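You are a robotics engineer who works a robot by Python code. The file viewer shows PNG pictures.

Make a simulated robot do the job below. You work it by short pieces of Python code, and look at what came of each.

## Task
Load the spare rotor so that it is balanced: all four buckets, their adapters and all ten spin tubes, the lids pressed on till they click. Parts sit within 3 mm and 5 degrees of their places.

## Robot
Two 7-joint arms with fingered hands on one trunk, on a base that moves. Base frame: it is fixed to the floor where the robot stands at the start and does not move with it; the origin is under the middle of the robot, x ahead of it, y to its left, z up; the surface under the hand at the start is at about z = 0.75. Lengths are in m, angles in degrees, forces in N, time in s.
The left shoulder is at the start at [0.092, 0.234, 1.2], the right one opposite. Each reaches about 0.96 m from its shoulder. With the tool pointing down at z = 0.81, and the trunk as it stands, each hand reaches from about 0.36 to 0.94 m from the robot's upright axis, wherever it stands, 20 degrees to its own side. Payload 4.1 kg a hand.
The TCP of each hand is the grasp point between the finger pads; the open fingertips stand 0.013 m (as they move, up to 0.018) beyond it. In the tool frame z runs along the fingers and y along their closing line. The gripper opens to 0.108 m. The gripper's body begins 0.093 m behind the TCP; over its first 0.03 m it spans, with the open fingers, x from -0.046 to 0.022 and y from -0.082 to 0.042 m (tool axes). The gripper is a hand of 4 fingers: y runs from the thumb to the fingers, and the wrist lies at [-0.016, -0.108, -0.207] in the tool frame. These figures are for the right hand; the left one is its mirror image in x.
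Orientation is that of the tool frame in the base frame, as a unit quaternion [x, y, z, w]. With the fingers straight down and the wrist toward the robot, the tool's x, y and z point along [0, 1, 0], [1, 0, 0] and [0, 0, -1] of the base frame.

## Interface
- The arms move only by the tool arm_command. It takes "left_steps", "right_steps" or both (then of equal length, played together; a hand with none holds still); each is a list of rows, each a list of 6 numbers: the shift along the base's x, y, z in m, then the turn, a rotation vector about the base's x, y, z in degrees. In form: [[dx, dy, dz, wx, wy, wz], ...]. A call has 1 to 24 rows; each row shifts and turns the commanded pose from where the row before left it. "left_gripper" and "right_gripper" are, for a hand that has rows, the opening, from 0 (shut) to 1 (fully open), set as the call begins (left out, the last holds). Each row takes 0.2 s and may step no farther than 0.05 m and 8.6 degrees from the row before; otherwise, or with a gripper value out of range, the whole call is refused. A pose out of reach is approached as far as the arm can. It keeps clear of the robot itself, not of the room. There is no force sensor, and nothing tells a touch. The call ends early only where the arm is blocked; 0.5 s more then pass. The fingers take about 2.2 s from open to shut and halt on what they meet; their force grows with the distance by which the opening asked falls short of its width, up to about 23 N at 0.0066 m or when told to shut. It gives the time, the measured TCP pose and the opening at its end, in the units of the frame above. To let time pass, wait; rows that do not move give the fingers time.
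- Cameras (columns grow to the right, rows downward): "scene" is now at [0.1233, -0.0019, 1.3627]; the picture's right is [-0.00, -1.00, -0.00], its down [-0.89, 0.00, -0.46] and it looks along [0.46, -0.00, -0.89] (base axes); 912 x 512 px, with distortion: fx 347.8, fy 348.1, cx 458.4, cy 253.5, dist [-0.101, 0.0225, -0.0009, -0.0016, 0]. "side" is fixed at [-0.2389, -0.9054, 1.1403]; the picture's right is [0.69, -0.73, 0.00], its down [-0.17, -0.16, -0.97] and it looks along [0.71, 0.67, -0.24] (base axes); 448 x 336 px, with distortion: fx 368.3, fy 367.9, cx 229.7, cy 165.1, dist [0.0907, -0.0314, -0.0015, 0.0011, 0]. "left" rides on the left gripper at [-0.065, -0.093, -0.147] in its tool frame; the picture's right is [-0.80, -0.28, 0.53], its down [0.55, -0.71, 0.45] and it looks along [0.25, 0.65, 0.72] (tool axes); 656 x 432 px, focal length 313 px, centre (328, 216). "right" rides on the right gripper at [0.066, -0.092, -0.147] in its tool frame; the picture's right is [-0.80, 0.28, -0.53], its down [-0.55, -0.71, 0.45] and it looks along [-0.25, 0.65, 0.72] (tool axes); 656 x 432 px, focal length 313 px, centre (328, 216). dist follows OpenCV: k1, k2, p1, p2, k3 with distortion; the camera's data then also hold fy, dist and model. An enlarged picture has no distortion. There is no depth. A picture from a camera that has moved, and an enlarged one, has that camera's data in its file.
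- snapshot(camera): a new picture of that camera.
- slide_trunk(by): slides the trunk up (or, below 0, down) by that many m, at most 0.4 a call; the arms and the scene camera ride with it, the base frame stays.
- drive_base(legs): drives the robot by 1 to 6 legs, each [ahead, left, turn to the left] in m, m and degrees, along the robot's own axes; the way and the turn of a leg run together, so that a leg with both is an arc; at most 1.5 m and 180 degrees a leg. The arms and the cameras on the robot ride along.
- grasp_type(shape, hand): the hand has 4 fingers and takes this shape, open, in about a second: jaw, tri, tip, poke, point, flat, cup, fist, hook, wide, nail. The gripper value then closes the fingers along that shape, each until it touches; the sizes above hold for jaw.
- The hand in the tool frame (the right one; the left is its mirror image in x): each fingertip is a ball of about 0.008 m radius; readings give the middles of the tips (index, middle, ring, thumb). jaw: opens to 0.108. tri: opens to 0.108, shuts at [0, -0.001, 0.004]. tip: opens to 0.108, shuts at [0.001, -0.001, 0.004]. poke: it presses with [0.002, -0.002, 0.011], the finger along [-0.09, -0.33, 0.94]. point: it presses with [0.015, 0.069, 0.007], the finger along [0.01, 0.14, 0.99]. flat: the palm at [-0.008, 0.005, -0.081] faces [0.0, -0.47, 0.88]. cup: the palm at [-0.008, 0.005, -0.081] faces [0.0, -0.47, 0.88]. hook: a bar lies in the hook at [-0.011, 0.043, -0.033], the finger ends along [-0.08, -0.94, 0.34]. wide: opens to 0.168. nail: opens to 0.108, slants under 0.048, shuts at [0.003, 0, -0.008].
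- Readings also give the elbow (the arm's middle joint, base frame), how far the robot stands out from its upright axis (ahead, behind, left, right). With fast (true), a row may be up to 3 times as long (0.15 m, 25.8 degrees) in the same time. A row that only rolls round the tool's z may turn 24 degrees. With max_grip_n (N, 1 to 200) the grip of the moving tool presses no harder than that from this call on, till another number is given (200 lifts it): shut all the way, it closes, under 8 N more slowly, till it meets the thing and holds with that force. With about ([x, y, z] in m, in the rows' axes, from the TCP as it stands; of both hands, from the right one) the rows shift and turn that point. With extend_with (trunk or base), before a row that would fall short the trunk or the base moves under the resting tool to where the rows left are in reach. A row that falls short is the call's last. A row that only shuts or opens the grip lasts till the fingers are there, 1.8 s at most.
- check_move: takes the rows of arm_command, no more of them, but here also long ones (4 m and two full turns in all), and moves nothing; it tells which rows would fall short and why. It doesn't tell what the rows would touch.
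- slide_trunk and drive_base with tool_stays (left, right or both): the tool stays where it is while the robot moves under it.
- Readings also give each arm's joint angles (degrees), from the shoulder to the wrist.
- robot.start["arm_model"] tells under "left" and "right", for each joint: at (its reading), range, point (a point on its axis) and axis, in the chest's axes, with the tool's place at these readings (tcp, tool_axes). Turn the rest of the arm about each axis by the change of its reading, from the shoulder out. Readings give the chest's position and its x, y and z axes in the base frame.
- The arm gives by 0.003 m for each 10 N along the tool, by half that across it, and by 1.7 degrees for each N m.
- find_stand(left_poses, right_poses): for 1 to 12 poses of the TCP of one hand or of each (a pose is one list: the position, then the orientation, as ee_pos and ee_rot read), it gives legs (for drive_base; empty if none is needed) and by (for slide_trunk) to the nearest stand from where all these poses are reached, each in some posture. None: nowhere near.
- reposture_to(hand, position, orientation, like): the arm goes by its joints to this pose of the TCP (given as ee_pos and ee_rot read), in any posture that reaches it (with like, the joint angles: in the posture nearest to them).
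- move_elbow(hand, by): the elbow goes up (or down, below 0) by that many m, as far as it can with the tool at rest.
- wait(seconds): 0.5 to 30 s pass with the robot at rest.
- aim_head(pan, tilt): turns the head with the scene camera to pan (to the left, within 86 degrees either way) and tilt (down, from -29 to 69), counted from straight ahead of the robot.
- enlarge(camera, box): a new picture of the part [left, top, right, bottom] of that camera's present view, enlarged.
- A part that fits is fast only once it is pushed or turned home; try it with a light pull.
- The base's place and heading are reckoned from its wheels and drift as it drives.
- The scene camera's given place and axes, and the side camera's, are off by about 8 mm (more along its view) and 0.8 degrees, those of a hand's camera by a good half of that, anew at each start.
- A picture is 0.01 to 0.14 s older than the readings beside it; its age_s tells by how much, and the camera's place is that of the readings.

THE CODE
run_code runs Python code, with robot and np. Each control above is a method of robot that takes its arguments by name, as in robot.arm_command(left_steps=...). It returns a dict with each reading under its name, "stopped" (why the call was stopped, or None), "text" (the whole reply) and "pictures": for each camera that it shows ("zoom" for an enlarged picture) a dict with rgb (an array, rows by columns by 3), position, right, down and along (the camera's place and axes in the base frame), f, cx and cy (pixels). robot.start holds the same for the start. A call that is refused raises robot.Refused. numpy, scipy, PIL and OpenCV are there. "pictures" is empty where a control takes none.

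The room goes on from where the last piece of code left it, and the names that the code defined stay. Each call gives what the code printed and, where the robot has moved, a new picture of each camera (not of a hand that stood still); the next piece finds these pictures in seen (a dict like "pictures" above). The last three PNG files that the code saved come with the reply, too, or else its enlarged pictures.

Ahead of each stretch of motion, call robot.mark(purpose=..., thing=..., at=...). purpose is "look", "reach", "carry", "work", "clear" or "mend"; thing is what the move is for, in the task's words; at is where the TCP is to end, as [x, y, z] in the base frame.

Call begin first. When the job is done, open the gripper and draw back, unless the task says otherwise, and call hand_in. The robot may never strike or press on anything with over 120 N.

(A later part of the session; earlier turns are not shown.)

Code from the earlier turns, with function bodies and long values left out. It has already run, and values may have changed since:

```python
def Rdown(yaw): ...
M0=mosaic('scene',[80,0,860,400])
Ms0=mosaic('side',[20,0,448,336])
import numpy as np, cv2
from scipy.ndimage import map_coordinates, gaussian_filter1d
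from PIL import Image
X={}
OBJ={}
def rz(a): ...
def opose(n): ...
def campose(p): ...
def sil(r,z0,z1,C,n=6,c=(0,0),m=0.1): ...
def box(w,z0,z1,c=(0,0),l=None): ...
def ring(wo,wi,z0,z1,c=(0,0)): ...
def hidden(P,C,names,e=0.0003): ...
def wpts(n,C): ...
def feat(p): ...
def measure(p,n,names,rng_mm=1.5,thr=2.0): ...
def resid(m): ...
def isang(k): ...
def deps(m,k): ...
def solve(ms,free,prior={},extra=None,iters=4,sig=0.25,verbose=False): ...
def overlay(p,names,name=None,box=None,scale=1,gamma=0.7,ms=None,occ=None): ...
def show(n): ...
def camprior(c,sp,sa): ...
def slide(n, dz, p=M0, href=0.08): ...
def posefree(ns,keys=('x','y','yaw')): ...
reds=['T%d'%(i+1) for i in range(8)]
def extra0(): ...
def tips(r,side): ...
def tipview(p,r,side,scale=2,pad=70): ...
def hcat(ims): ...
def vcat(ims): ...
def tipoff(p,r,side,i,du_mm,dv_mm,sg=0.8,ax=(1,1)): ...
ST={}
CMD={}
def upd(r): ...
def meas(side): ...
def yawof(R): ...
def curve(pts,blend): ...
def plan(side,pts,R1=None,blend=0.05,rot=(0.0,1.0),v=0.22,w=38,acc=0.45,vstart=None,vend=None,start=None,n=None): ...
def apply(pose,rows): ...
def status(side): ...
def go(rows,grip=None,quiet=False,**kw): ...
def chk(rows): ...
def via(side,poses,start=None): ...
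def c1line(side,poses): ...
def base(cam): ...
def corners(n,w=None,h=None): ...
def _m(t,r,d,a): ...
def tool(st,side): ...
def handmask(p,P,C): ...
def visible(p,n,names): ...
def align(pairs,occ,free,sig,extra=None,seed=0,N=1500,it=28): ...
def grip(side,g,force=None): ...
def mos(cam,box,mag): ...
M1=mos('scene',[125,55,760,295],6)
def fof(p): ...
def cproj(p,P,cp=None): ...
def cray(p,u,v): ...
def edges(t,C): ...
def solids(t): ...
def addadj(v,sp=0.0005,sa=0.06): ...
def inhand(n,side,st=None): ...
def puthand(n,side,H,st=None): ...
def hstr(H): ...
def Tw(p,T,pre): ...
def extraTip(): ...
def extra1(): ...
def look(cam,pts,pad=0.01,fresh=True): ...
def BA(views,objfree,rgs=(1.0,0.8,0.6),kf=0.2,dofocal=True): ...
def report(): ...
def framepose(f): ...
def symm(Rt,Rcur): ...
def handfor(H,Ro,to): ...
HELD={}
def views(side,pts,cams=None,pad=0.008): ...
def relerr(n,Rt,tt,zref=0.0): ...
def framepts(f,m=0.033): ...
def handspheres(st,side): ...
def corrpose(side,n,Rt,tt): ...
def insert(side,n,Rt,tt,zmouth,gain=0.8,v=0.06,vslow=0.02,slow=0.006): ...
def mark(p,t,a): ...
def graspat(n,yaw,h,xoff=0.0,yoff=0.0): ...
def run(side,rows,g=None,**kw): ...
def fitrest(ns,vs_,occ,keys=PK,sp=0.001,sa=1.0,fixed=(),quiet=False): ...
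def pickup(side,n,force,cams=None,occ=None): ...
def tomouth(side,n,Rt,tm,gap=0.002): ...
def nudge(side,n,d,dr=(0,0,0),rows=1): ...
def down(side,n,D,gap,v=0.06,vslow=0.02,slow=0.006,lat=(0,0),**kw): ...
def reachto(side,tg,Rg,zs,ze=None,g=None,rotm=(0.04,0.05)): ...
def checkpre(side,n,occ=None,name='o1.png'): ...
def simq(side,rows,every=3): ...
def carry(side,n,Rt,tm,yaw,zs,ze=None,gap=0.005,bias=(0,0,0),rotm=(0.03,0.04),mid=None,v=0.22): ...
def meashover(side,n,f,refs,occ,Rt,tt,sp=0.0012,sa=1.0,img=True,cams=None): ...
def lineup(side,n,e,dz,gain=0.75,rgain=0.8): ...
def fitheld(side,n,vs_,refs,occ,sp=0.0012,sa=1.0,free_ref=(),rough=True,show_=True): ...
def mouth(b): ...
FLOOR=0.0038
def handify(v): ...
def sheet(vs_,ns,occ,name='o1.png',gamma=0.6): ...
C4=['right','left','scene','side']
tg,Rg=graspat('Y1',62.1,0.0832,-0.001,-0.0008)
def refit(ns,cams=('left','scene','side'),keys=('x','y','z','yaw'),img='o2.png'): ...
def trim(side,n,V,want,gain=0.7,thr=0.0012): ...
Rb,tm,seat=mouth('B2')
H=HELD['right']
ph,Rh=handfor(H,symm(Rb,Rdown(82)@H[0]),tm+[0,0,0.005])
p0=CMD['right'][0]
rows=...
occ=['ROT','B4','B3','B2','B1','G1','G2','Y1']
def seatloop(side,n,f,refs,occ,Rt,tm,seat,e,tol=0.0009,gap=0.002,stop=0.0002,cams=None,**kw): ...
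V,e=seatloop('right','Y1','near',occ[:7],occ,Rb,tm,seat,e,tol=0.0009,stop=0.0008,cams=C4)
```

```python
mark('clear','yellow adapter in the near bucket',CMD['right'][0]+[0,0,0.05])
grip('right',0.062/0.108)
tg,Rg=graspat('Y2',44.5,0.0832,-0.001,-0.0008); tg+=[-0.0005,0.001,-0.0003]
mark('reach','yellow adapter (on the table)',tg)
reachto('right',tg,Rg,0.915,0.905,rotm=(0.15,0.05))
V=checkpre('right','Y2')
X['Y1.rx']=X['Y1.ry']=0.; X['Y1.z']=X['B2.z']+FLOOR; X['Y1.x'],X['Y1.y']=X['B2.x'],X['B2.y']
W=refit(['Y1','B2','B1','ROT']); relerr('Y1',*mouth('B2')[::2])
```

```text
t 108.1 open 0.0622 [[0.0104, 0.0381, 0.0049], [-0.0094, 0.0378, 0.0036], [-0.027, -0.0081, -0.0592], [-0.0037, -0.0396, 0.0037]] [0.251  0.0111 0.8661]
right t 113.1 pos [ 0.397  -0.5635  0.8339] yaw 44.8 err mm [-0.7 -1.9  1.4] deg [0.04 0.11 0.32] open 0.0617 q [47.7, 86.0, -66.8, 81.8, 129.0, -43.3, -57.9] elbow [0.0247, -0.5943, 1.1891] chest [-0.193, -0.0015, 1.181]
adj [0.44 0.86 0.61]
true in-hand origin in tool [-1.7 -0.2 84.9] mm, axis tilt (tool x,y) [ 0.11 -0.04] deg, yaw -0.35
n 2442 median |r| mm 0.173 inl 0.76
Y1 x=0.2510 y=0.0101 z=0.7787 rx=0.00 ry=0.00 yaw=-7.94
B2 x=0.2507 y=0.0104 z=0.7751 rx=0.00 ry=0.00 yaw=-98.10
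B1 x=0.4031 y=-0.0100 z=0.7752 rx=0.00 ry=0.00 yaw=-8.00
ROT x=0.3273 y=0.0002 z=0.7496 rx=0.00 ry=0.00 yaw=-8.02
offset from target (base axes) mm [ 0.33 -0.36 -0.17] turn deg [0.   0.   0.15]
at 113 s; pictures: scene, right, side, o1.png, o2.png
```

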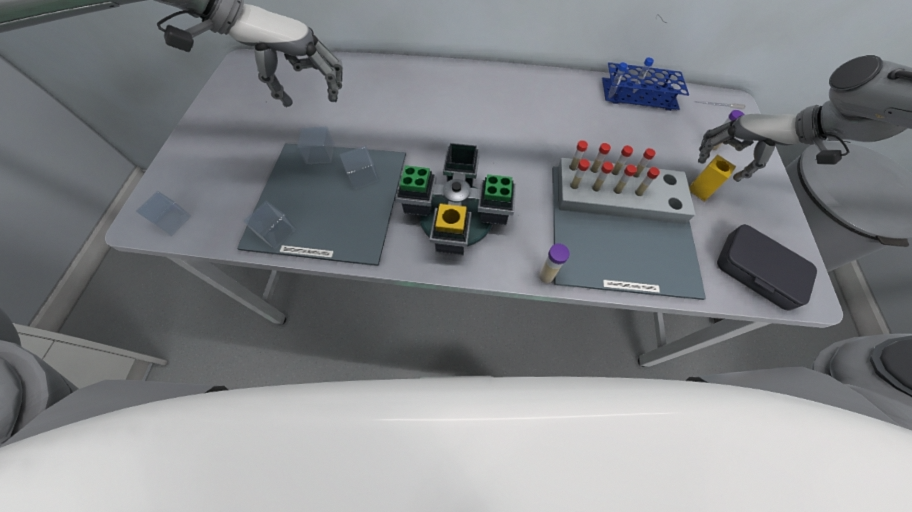

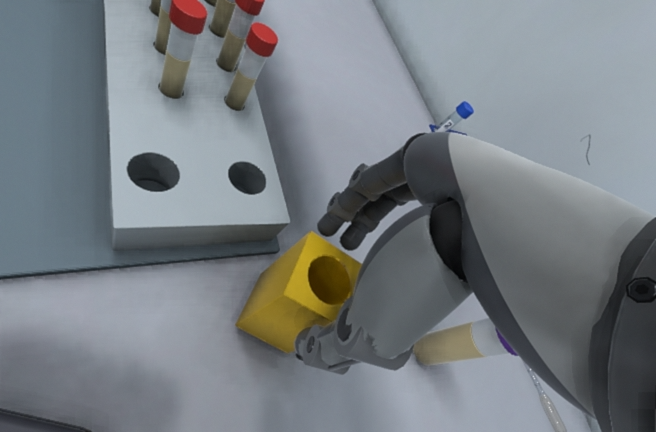

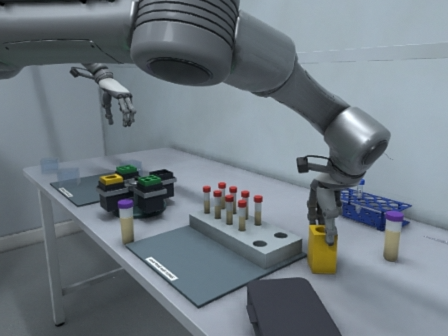

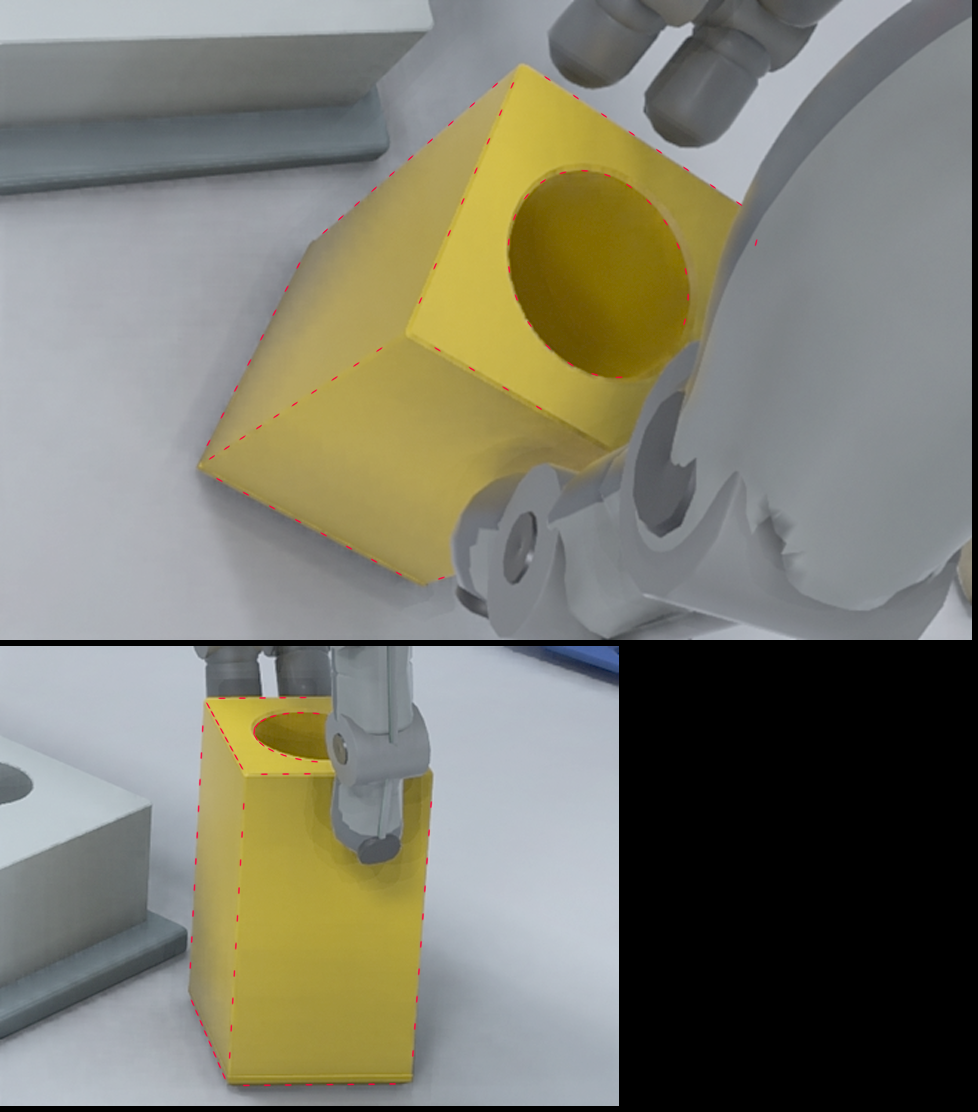

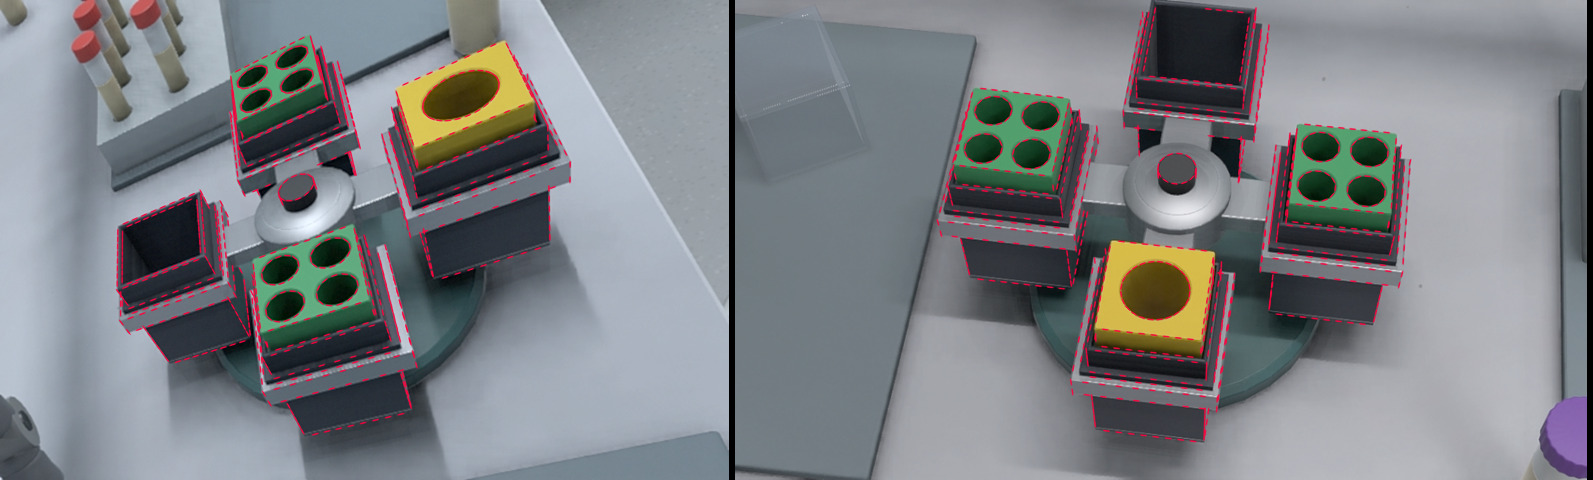

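```python
trim('right','Y2',V,[-0.001,-0.0008,0.0838],thr=0.0015)
V=pickup('right','Y2',15)
Rb,tm,seat=mouth('B1')
mark('carry','yellow adapter into the far bucket',seat+[0,0,0.084])
carry('right','Y2',Rb,tm,82,0.972,0.97,gap=0.005,bias=(0,-0.0005,0))
occ=['ROT','B4','B3','B2','B1','G1','G2','Y1','Y2']
V,e=meashover('right','Y2','far',occ[:8],occ,Rb,tm,cams=C4,img=False)
V,e=seatloop('right','Y2','far',occ[:8],occ,Rb,tm,seat,e,tol=0.0009,stop=0.0005,cams=C4)
```

```text
t 114.4 open 0.042 [[0.0098, 0.0266, 0.0038], [-0.0092, 0.0279, 0.0037], [-0.0269, -0.0083, -0.0606], [-0.0033, -0.0307, 0.0023]] [ 0.397  -0.5633  0.8338]
n 70 median |r| mm 0.043 inl 1.0
origin in tool [-1.6 -0.7 84.6] mm, axis tilt (tool x,y) [ 0.13 -0.  ] deg, yaw 0.16
right t 119.5 pos [ 0.4049 -0.0098  0.9433] yaw 81.9 err mm [ 3.1 -0.2  2.1] deg [-0.12 -0.    0.01] open 0.0397 q [78.6, 49.1, -76.0, 110.2, 91.5, -47.3, -6.6] elbow [0.2344, -0.4154, 1.1933] chest [-0.1912, 0.0013, 1.182]
[[0.0103, 0.0263, 0.0052], [-0.0086, 0.0273, 0.0032], [-0.0268, -0.0033, -0.0712], [-0.0019, -0.0302, 0.0027]]
right: Y2 n65/72 0.11  ROT n80/83 0.17  B4 n16/16 0.09  B3 n50/50 0.13  B1 n91/93 0.20  G1 n4/4 0.28  G2 n7/7 0.12  adj [-0.56 -0.1   0.61  0.01 -0.03  0.11]
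left: Y2 n63/64 0.12  ROT n103/103 0.26  B4 n97/99 0.15  B3 n44/44 0.27  B1 n101/104 0.19  G1 n83/83 0.07  G2 n84/84 0.17  adj [-0.47  2.05 -0.74 -0.05  0.12 -0.1 ]
scene: Y2 n87/87 0.10  ROT n62/65 0.13  B4 n16/16 0.08  B3 n26/26 0.15  B1 n97/99 0.17  G1 n73/73 0.05  G2 n43/43 0.08  adj [ 0.65  0.28 -0.6   0.01 -0.   -0.02]
side: Y2 n80/80 0.22  ROT n41/44 0.25  B4 n53/55 0.23  B3 n26/26 0.15  B1 n72/73 0.47  G1 n43/43 0.10  G2 n83/83 0.18  
sd {'x': 0.08, 'y': 0.08, 'z': 0.07, 'rx': 0.08, 'ry': 0.08, 'yaw': 0.12}
offset from target (base axes) mm [ 4.56 -1.89  7.49] turn deg [-1.09 -1.53  0.87]
origin in tool [-3.2 -1.5 84.2] mm, axis tilt (tool x,y) [1.78 0.72] deg, yaw 1.02
right t 120.4 pos [ 0.4016 -0.0091  0.9373] yaw 80.9 err mm [1.4 0.3 1.5] deg [-0.1   0.09 -0.2 ] open 0.0398 q [77.6, 49.2, -75.9, 110.2, 91.4, -46.4, -5.8] elbow [0.2306, -0.4172, 1.1865] chest [-0.1912, 0.0013, 1.182]
dq [-1.   0.1  0.1  0.  -0.1  0.9  0.8]
right: Y2 n67/72 0.11  ROT n82/82 0.15  B4 n16/16 0.13  B3 n54/54 0.12  B1 n89/92 0.20  G1 n5/5 0.12  G2 n8/8 0.16  adj [-0.03 -0.39 -0.02  0.01 -0.11  0.05]
left: Y2 n64/66 0.10  ROT n102/103 0.24  B4 n96/99 0.14  B3 n44/44 0.25  B1 n96/98 0.19  G1 n83/83 0.08  G2 n80/80 0.16  adj [-0.69  1.99 -0.77 -0.05  0.08 -0.1 ]
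scene: Y2 n88/87 0.09  ROT n63/65 0.13  B4 n16/16 0.07  B3 n27/27 0.13  B1 n95/96 0.16  G1 n73/73 0.04  G2 n43/43 0.10  adj [ 0.54  0.23 -0.21  0.01  0.01 -0.02]
side: Y2 n79/80 0.17  ROT n41/44 0.25  B4 n53/55 0.23  B3 n26/26 0.15  B1 n61/62 0.50  G1 n43/43 0.11  G2 n83/83 0.18  
sd {'x': 0.08, 'y': 0.08, 'z': 0.06, 'rx': 0.08, 'ry': 0.08, 'yaw': 0.12}
offset from target (base axes) mm [ 0.37 -0.36  1.13] turn deg [-0.15 -0.42 -0.29]
origin in tool [-4.3 -1.8 84.4] mm, axis tilt (tool x,y) [1.98 0.66] deg, yaw 0.78
right t 122.7 pos [ 0.4009 -0.0093  0.8642] yaw 80.9 err mm [0.7 0.1 1.7] deg [ 0.01 -0.03 -0.21] open 0.0397 q [71.3, 46.2, -78.7, 107.4, 84.9, -42.5, -7.3] elbow [0.2293, -0.4146, 1.1416] chest [-0.1914, 0.0017, 1.182]
[[0.0092, 0.026, 0.0049], [-0.0086, 0.0273, 0.0032], [-0.0268, -0.0033, -0.0712], [-0.0019, -0.0302, 0.0027]]
right: Y2 n34/34 0.12  ROT n58/59 0.16  B4 n12/18 0.19  B3 n5/5 0.06  B1 n70/74 0.16  G2 n11/11 0.09  adj [-0.11 -0.99 -0.04 -0.01 -0.08  0.07]
left: Y2 n23/23 0.12  ROT n69/71 0.17  B4 n8/8 0.05  B3 n38/38 0.18  B1 n82/98 0.17  G1 n61/61 0.05  adj [-0.79  1.41 -0.3   0.14  0.07  0.07]
scene: Y2 n48/48 0.15  ROT n104/106 0.14  B4 n73/74 0.12  B3 n87/88 0.21  B1 n75/79 0.52  G1 n84/84 0.05  G2 n92/92 0.07  adj [ 0.54  0.21 -0.57  0.   -0.01 -0.01]
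side: Y2 n37/37 0.20  ROT n76/78 0.21  B4 n86/91 0.19  B3 n30/30 0.13  B1 n61/62 0.45  G1 n42/43 0.22  G2 n83/83 0.18  
sd {'x': 0.33, 'y': 0.32, 'z': 0.08, 'rx': 0.22, 'ry': 0.22, 'yaw': 0.27}
offset from target (base axes) mm [ 0.84 -0.69  0.37] turn deg [-0.03 -1.21 -0.16]
origin in tool [-5.3 -2.  84.8] mm, axis tilt (tool x,y) [2.63 0.53] deg, yaw 0.92
at 123 s; pictures: scene, right, side, o1.png
```

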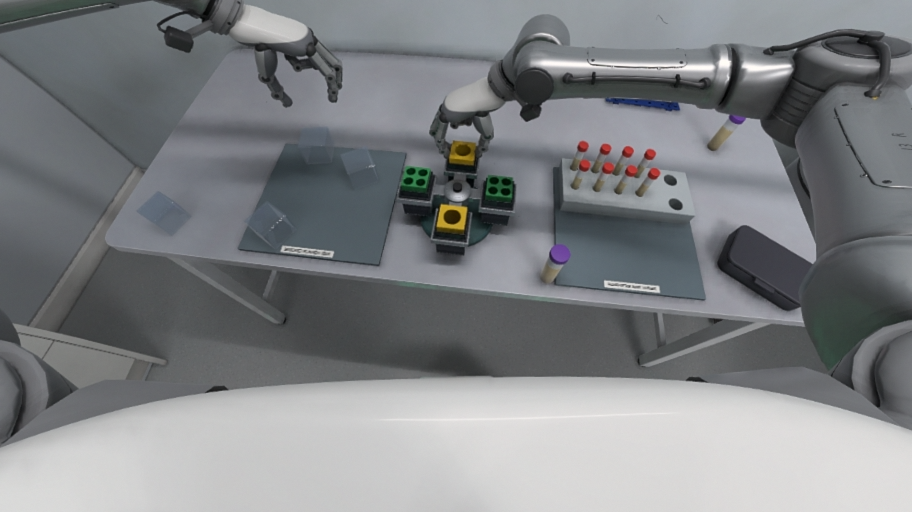

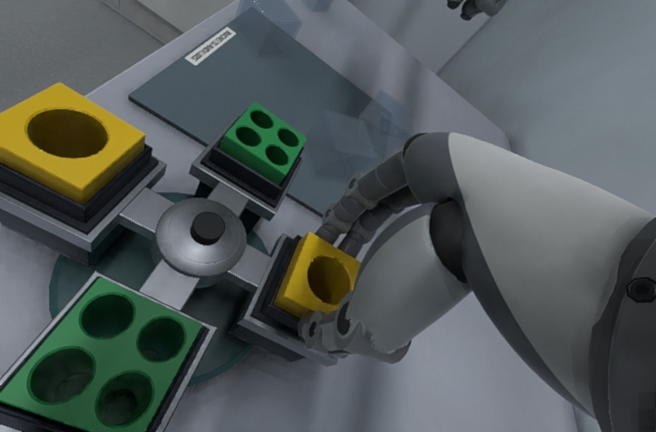

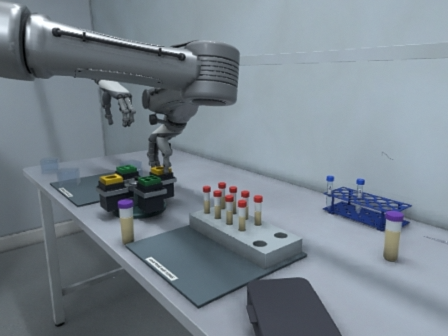

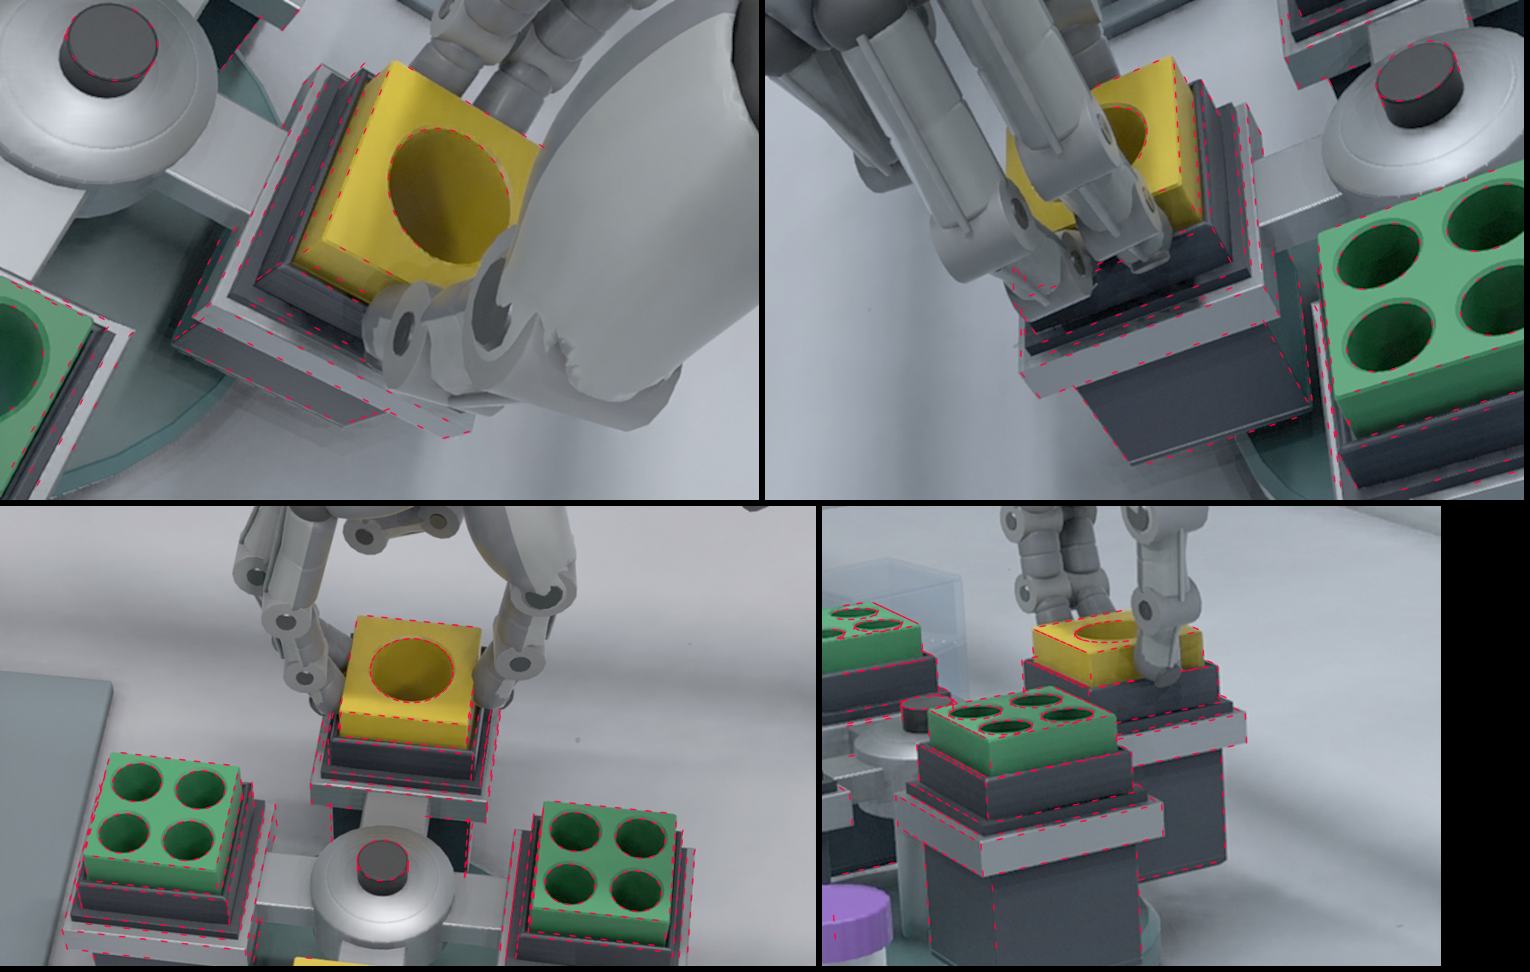

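```python
tubes=reds+['P1','P2']
def level(v,n):
    R,t=opose(n); C=campose(v)[1]; d=(C-t)[:2]; d/=np.linalg.norm(d); r=X[OBJ[n]+':r']; zs=np.arange(0.036,0.09,0.0002); out=[]
    for a in (-25,0,25):
        dd=rz(a)[:2,:2]@d; P=np.c_[np.tile(t[:2]+dd*r,(len(zs),1)),t[2]+zs]; uv=cproj(v,P)
        c=cv2.remap(v['rgb'].astype(np.float32),uv[:,0:1].astype(np.float32),uv[:,1:2].astype(np.float32),cv2.INTER_LINEAR)[:,0]
        y=gaussian_filter1d((c[:,0]+c[:,1])/2-c[:,2],3,order=1); out.append(zs[y.argmin()])
    return round(float(np.median(out))*1e3,1)
for v,nm in ((M0,'scene0'),(M1,'scene1'),(Ms0,'side')): print(nm,{n:level(v,n) for n in tubes})
vs_=[look('side',np.vstack([corners(n) for n in reds]),0.003),look('side',corners('P1'),0.005),look('side',corners('P2'),0.005)]
Image.fromarray(hcat([cv2.resize(vs_[0]['rgb'],None,fx=2,fy=2,interpolation=cv2.INTER_CUBIC),cv2.resize(vs_[1]['rgb'][:,140:310],None,fx=2,fy=2),cv2.resize(vs_[2]['rgb'][:,140:310],None,fx=2,fy=2)])).save('o1.png')
```

```text
scene0 {'T1': 69.2, 'T2': 69.0, 'T3': 37.8, 'T4': 42.2, 'T5': 69.0, 'T6': 69.0, 'T7': 69.2, 'T8': 69.2, 'P1': 69.0, 'P2': 74.6}
scene1 {'T1': 69.2, 'T2': 69.2, 'T3': 69.2, 'T4': 69.0, 'T5': 69.0, 'T6': 69.0, 'T7': 69.0, 'T8': 69.0, 'P1': 68.8, 'P2': 68.4}
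side {'T1': 69.2, 'T2': 84.4, 'T3': 84.8, 'T4': 69.0, 'T5': 69.2, 'T6': 69.0, 'T7': 46.0, 'T8': 69.0, 'P1': 68.8, 'P2': 69.0}
at 123 s; pictures: o1.png
```

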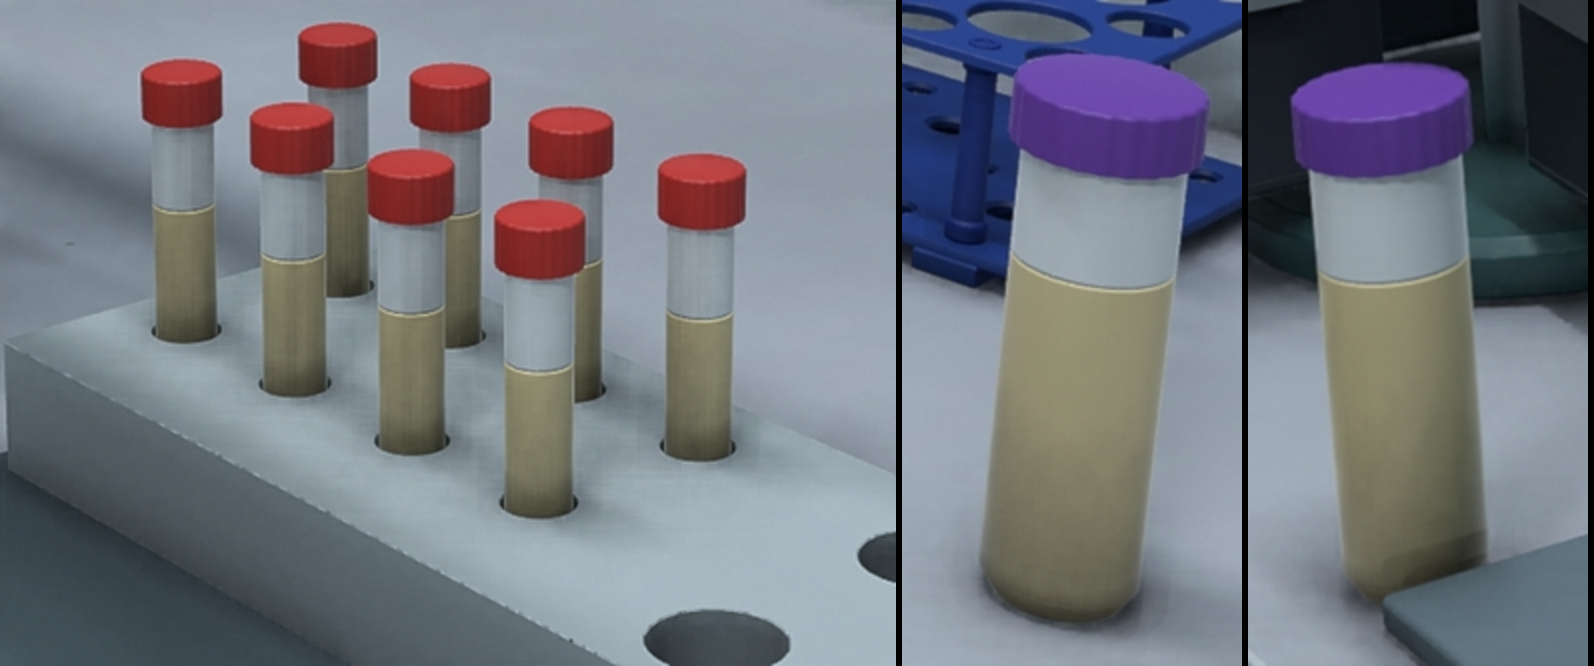

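```python
mark('clear','yellow adapter in the far bucket',CMD['right'][0]+[0,0,0.05])
grip('right',0.058/0.108)
TY=80
tg,Rg=graspat('T1',TY,0.1020,0.0,0.0005)
mark('reach','red spin tube 1',tg)
p0=CMD['right'][0]
run('right',plan('right',[[p0[0],p0[1],0.91],[tg[0],tg[1],0.91],tg+[0,0,0.03]],Rg,blend=[(0.03,0.06),(0.07,0.018)],vstart=(0.1,0.01)))
X['Y2.rx']=X['Y2.ry']=0.; X['Y2.z']=X['B1.z']+FLOOR; X['Y2.x'],X['Y2.y']=X['B1.x'],X['B1.y']
W=refit(['Y2','B1','G1','G2','Y1']); relerr('Y2',*mouth('B1')[::2])
inrack=list(reds)
v=look('right',np.vstack([corners(n) for n in ('T1','T5','T2','T6')]),0.005); oc=inrack+['RACK']
a=addadj(v,0.001,0.1); align([(v,n) for n in inrack],oc,a[:3],[0.0015]*3); d=np.array([X[k] for k in a[:3]]); print('adj',d*1e3)
overlay(v,inrack,'o1.png',scale=1.6,occ=oc)
```

```text
t 124.3 open 0.0578 [[0.0095, 0.0368, 0.0056], [-0.0092, 0.0357, 0.0045], [-0.0269, -0.0087, -0.0601], [-0.0042, -0.0365, 0.0027]] [ 0.4014 -0.0088  0.863 ]
right t 127.3 pos [ 0.4222 -0.2539  0.8908] yaw 79.9 err mm [-0.7 -1.9  1.3] deg [-0.22  0.13 -0.1 ] open 0.058 q [64.0, 70.1, -69.0, 103.7, 111.1, -50.8, -43.1] elbow [0.1287, -0.5367, 1.181] chest [-0.1926, -0.0003, 1.1824]
n 2541 median |r| mm 0.177 inl 0.79
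Y2 x=0.4024 y=-0.0113 z=0.7787 rx=0.00 ry=0.00 yaw=-8.30
B1 x=0.4029 y=-0.0109 z=0.7753 rx=0.00 ry=0.00 yaw=-7.93
G1 x=0.3384 y=0.0765 z=0.7788 rx=0.00 ry=0.00 yaw=-98.54
G2 x=0.3163 y=-0.0756 z=0.7788 rx=0.00 ry=0.00 yaw=-7.61
Y1 x=0.2511 y=0.0100 z=0.7787 rx=0.00 ry=0.00 yaw=-7.95
offset from target (base axes) mm [-0.41 -0.36 -0.41] turn deg [ 0.    0.   -0.36]
adj [ 0.2496 -0.0506  0.1219]
at 127 s; pictures: scene, right, side, o2.png, o1.png
```

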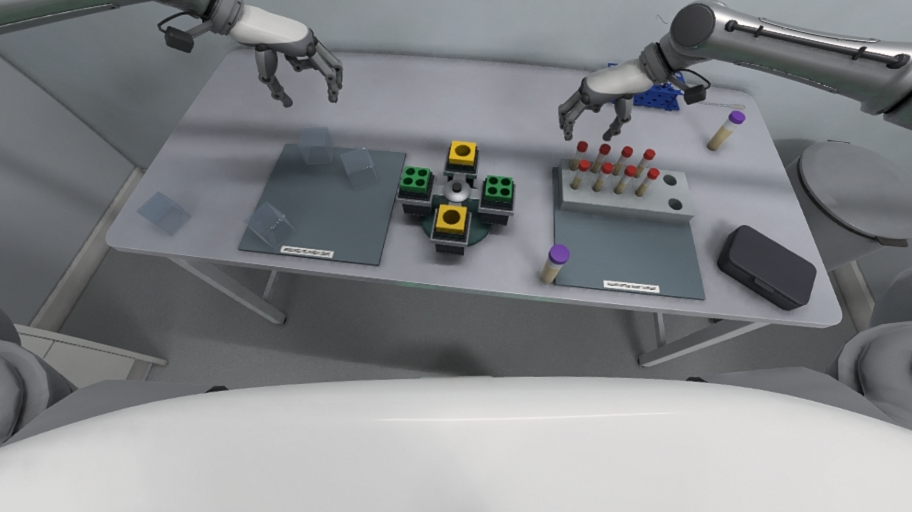

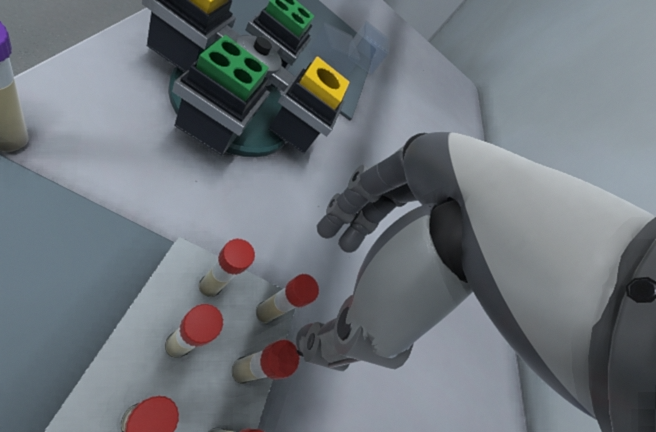

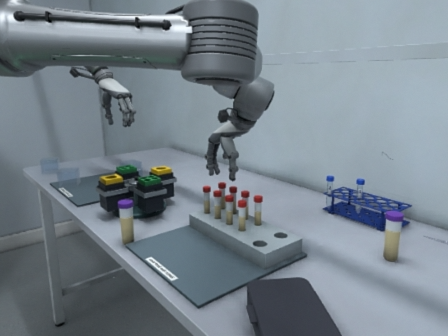

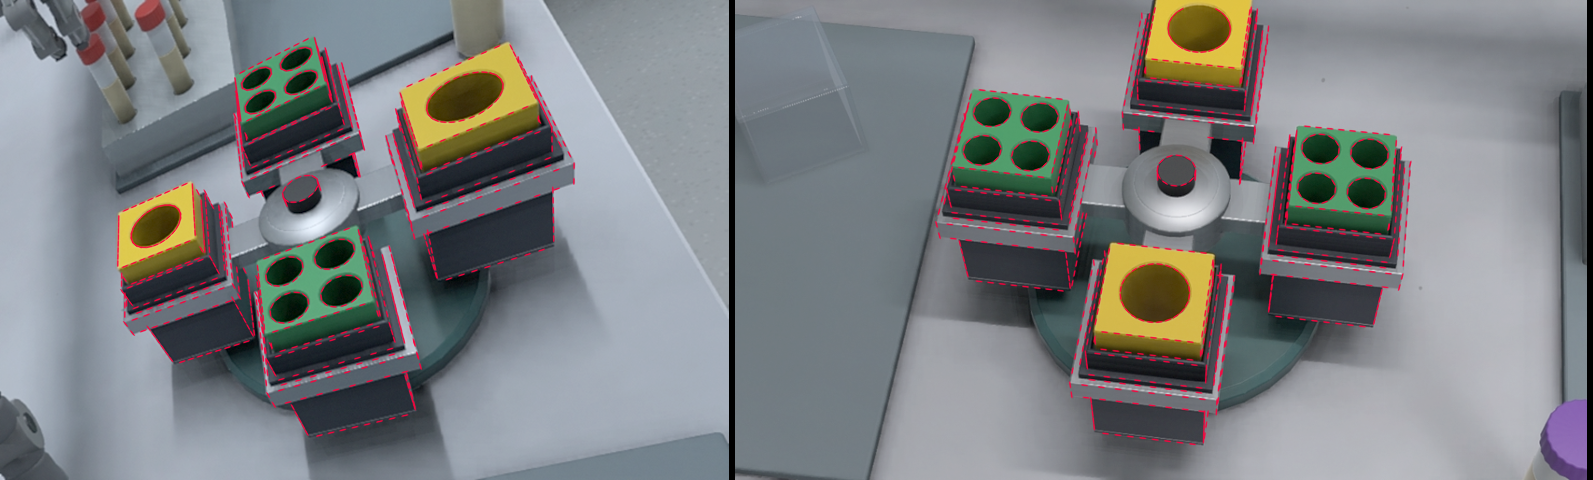

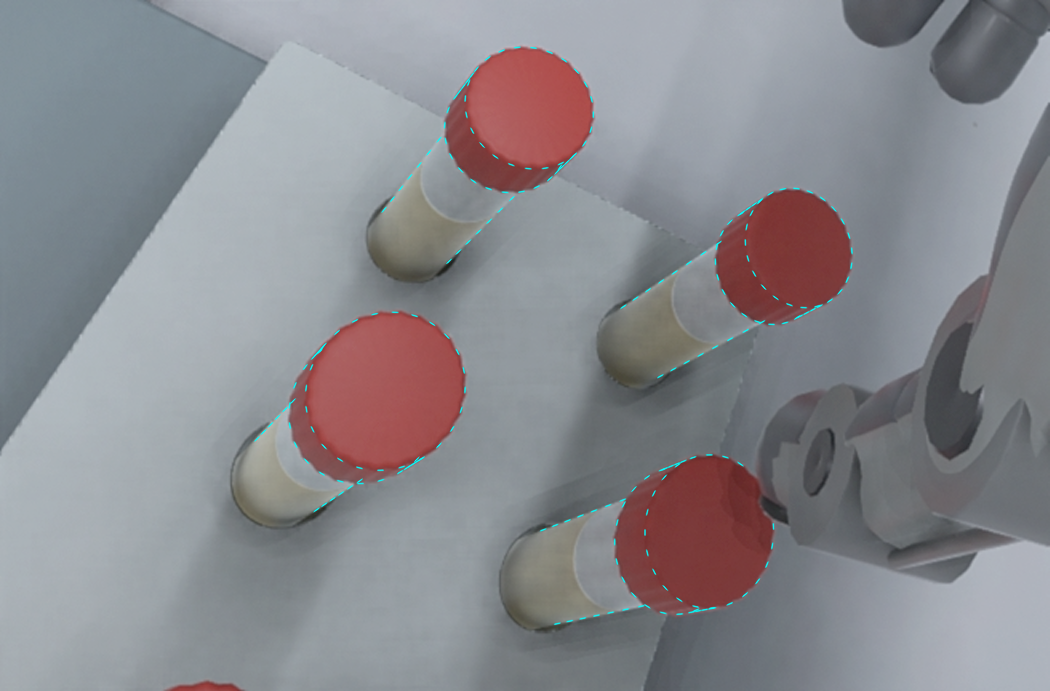

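```python
TO=0.031/0.108
e0=meas('right')[0]+d-CMD['right'][0]; D=tg-e0*0.7-CMD['right'][0]; print(D)
fr=np.diff([0,0.05,0.14,0.26,0.40,0.62,0.86,1.0]); lat=np.array([0.4,0.4,0.2,0,0,0,0])
rows=np.c_[lat*D[0],lat*D[1],fr*D[2],np.zeros((7,3))]
go({'right':rows},{'right':TO}); print(ST['right_fingertips'])
def pretube(side,n,img=True):
    oc=inrack+['RACK']+[m for m in ('P1','P2') if m==n]
    v=look(side,np.vstack([corners(n),tips(ST,side)[[0,1,3]]]),0.02)
    a=addadj(v,0.001,0.1); align([(v,m) for m in oc if m!='RACK'],oc,a[:3],[0.0012]*3); d=np.array([X[k] for k in a[:3]])
    p,R=meas(side); Ro,t=opose(n); print('adj',(d*1e3).round(2),'true in-hand',hstr((R.T@Ro,R.T@(t-p-d))))
    if img:
        V=[v]+[look(c,np.vstack([corners(n)[1::2],tips(ST,side)[[0,1,3]]]),0.015) for c in('scene','side')]; sheet(V,[m for m in oc if m!='RACK'],oc)
    return [v]
V=pretube('right','T1')
```

```text
[ 0.0003  0.0014 -0.031 ]
right t 129.1 pos [ 0.423  -0.2496  0.8576] yaw 79.9 err mm [-0.2  1.  -0.9] deg [-0.22  0.13 -0.1 ] open 0.0303 q [63.3, 68.5, -71.7, 102.4, 110.2, -48.0, -44.4] elbow [0.1361, -0.535, 1.1703] chest [-0.1918, 0.0003, 1.1788]
[[0.0085, 0.0228, 0.0041], [-0.0089, 0.0234, 0.005], [-0.0269, -0.0087, -0.0601], [-0.0019, -0.0245, 0.0033]]
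adj [-0.03 -1.34  0.81] true in-hand origin in tool [ -0.2  -0.1 100.9] mm, axis tilt (tool x,y) [ 0.09 -0.24] deg, yaw 10.24
at 130 s; pictures: scene, right, side, o1.png
```

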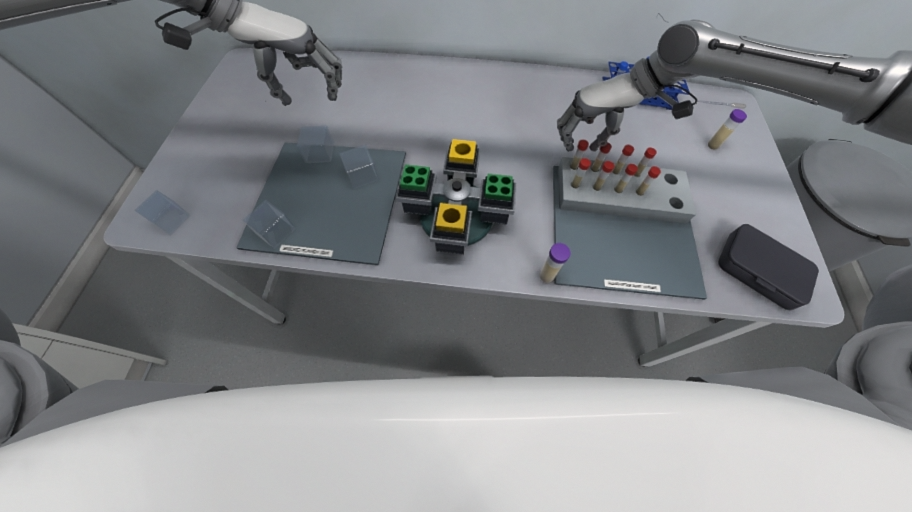

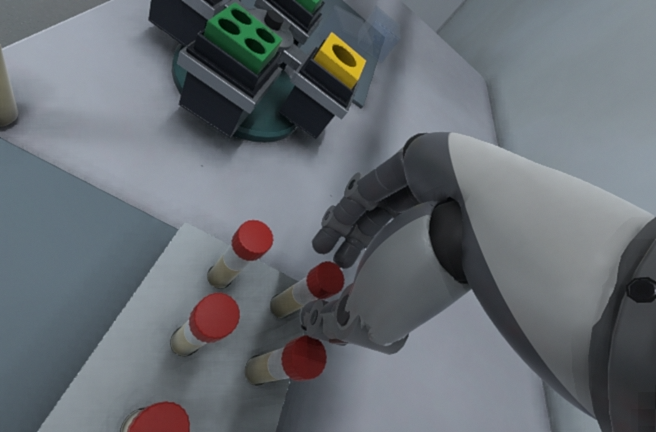

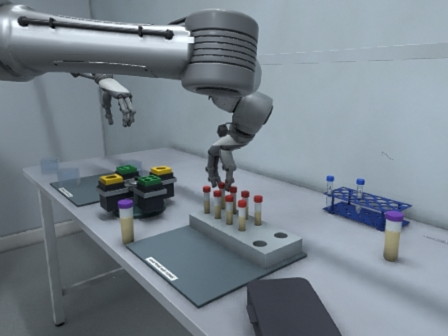

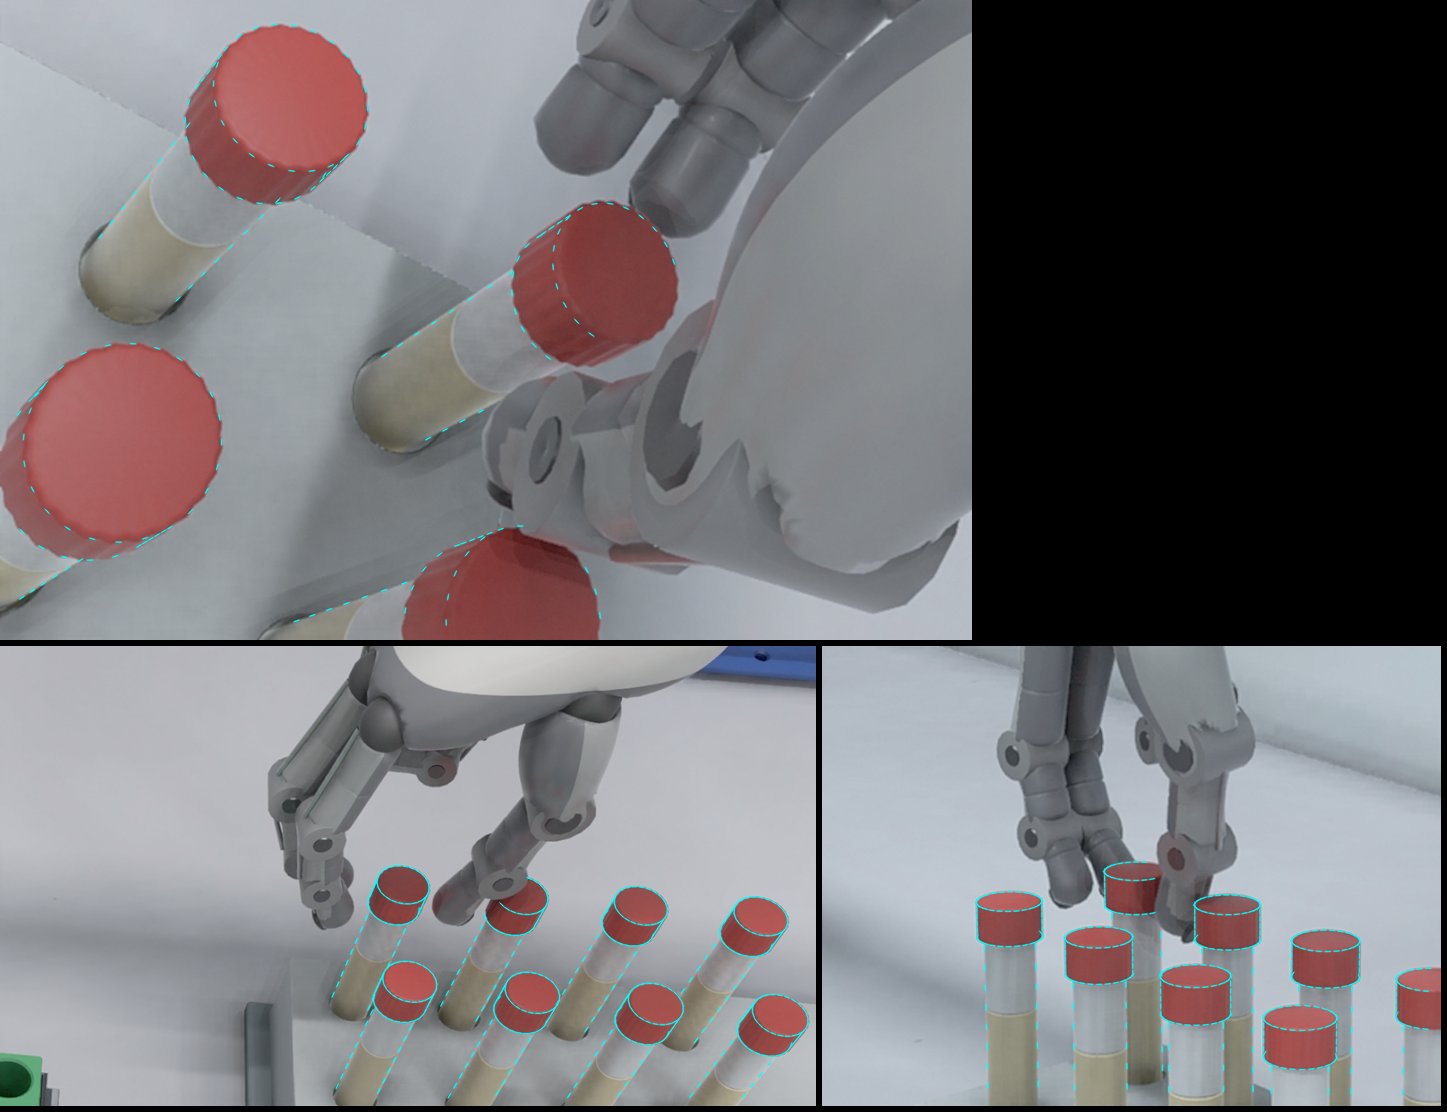

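```python
def picktube(side,n,force=10,img=True):
    grip(side,0,force)
    oc=[m for m in inrack if m!=n]+['RACK',n]; refs=[m for m in inrack if m!=n]
    V=views(side,np.vstack([corners(n),tips(ST,side)[[0,1,3]]]),[side,'scene','side'],pad=0.012)
    X[n+'.x']+=0; fitheld(side,n,V,refs,oc,sp=0.0008,sa=0.8,show_=img)
    d=np.array([X[V[0]['adj']+'.'+k] for k in 'xyz']); p,R=meas(side); Ro,t=opose(n)
    HELD[side]=(R.T@Ro,R.T@(t-p-d)); print(hstr(HELD[side]))
    if img: sheet(V,[n]+refs,oc)
    if n in inrack: inrack.remove(n)
picktube('right','T1')
```

```text
t 131.1 open 0.0123 [[0.0098, 0.0137, 0.005], [-0.0093, 0.0128, 0.0032], [-0.0272, -0.0082, -0.0645], [-0.0001, -0.0147, 0.0029]] [ 0.4229 -0.2495  0.8574]
right: T1 n33/35 0.06  T2 n15/16 0.10  T5 n33/40 0.03  T6 n18/18 0.05  adj [-0.07 -1.28  0.87 -0.02 -0.02  0.02]
scene: T1 n40/41 0.08  T2 n55/59 0.07  T3 n60/61 0.09  T4 n45/45 0.08  T5 n61/61 0.13  T6 n62/62 0.07  T7 n62/62 0.09  T8 n37/37 0.10  adj [ 0.1  -0.28 -0.37  0.04 -0.02  0.01]
side: T1 n32/32 0.11  T2 n56/56 0.11  T3 n56/56 0.11  T4 n32/32 0.16  T5 n64/64 0.10  T6 n63/63 0.10  T7 n63/63 0.10  T8 n62/62 0.13  
sd {'x': 0.32, 'y': 0.26, 'z': 0.12, 'rx': 0.18, 'ry': 0.21}
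origin in tool [ -1.3  -0.6 100.3] mm, axis tilt (tool x,y) [1.35 1.25] deg, yaw 10.25
at 131 s; pictures: scene, right, side, o1.png
```

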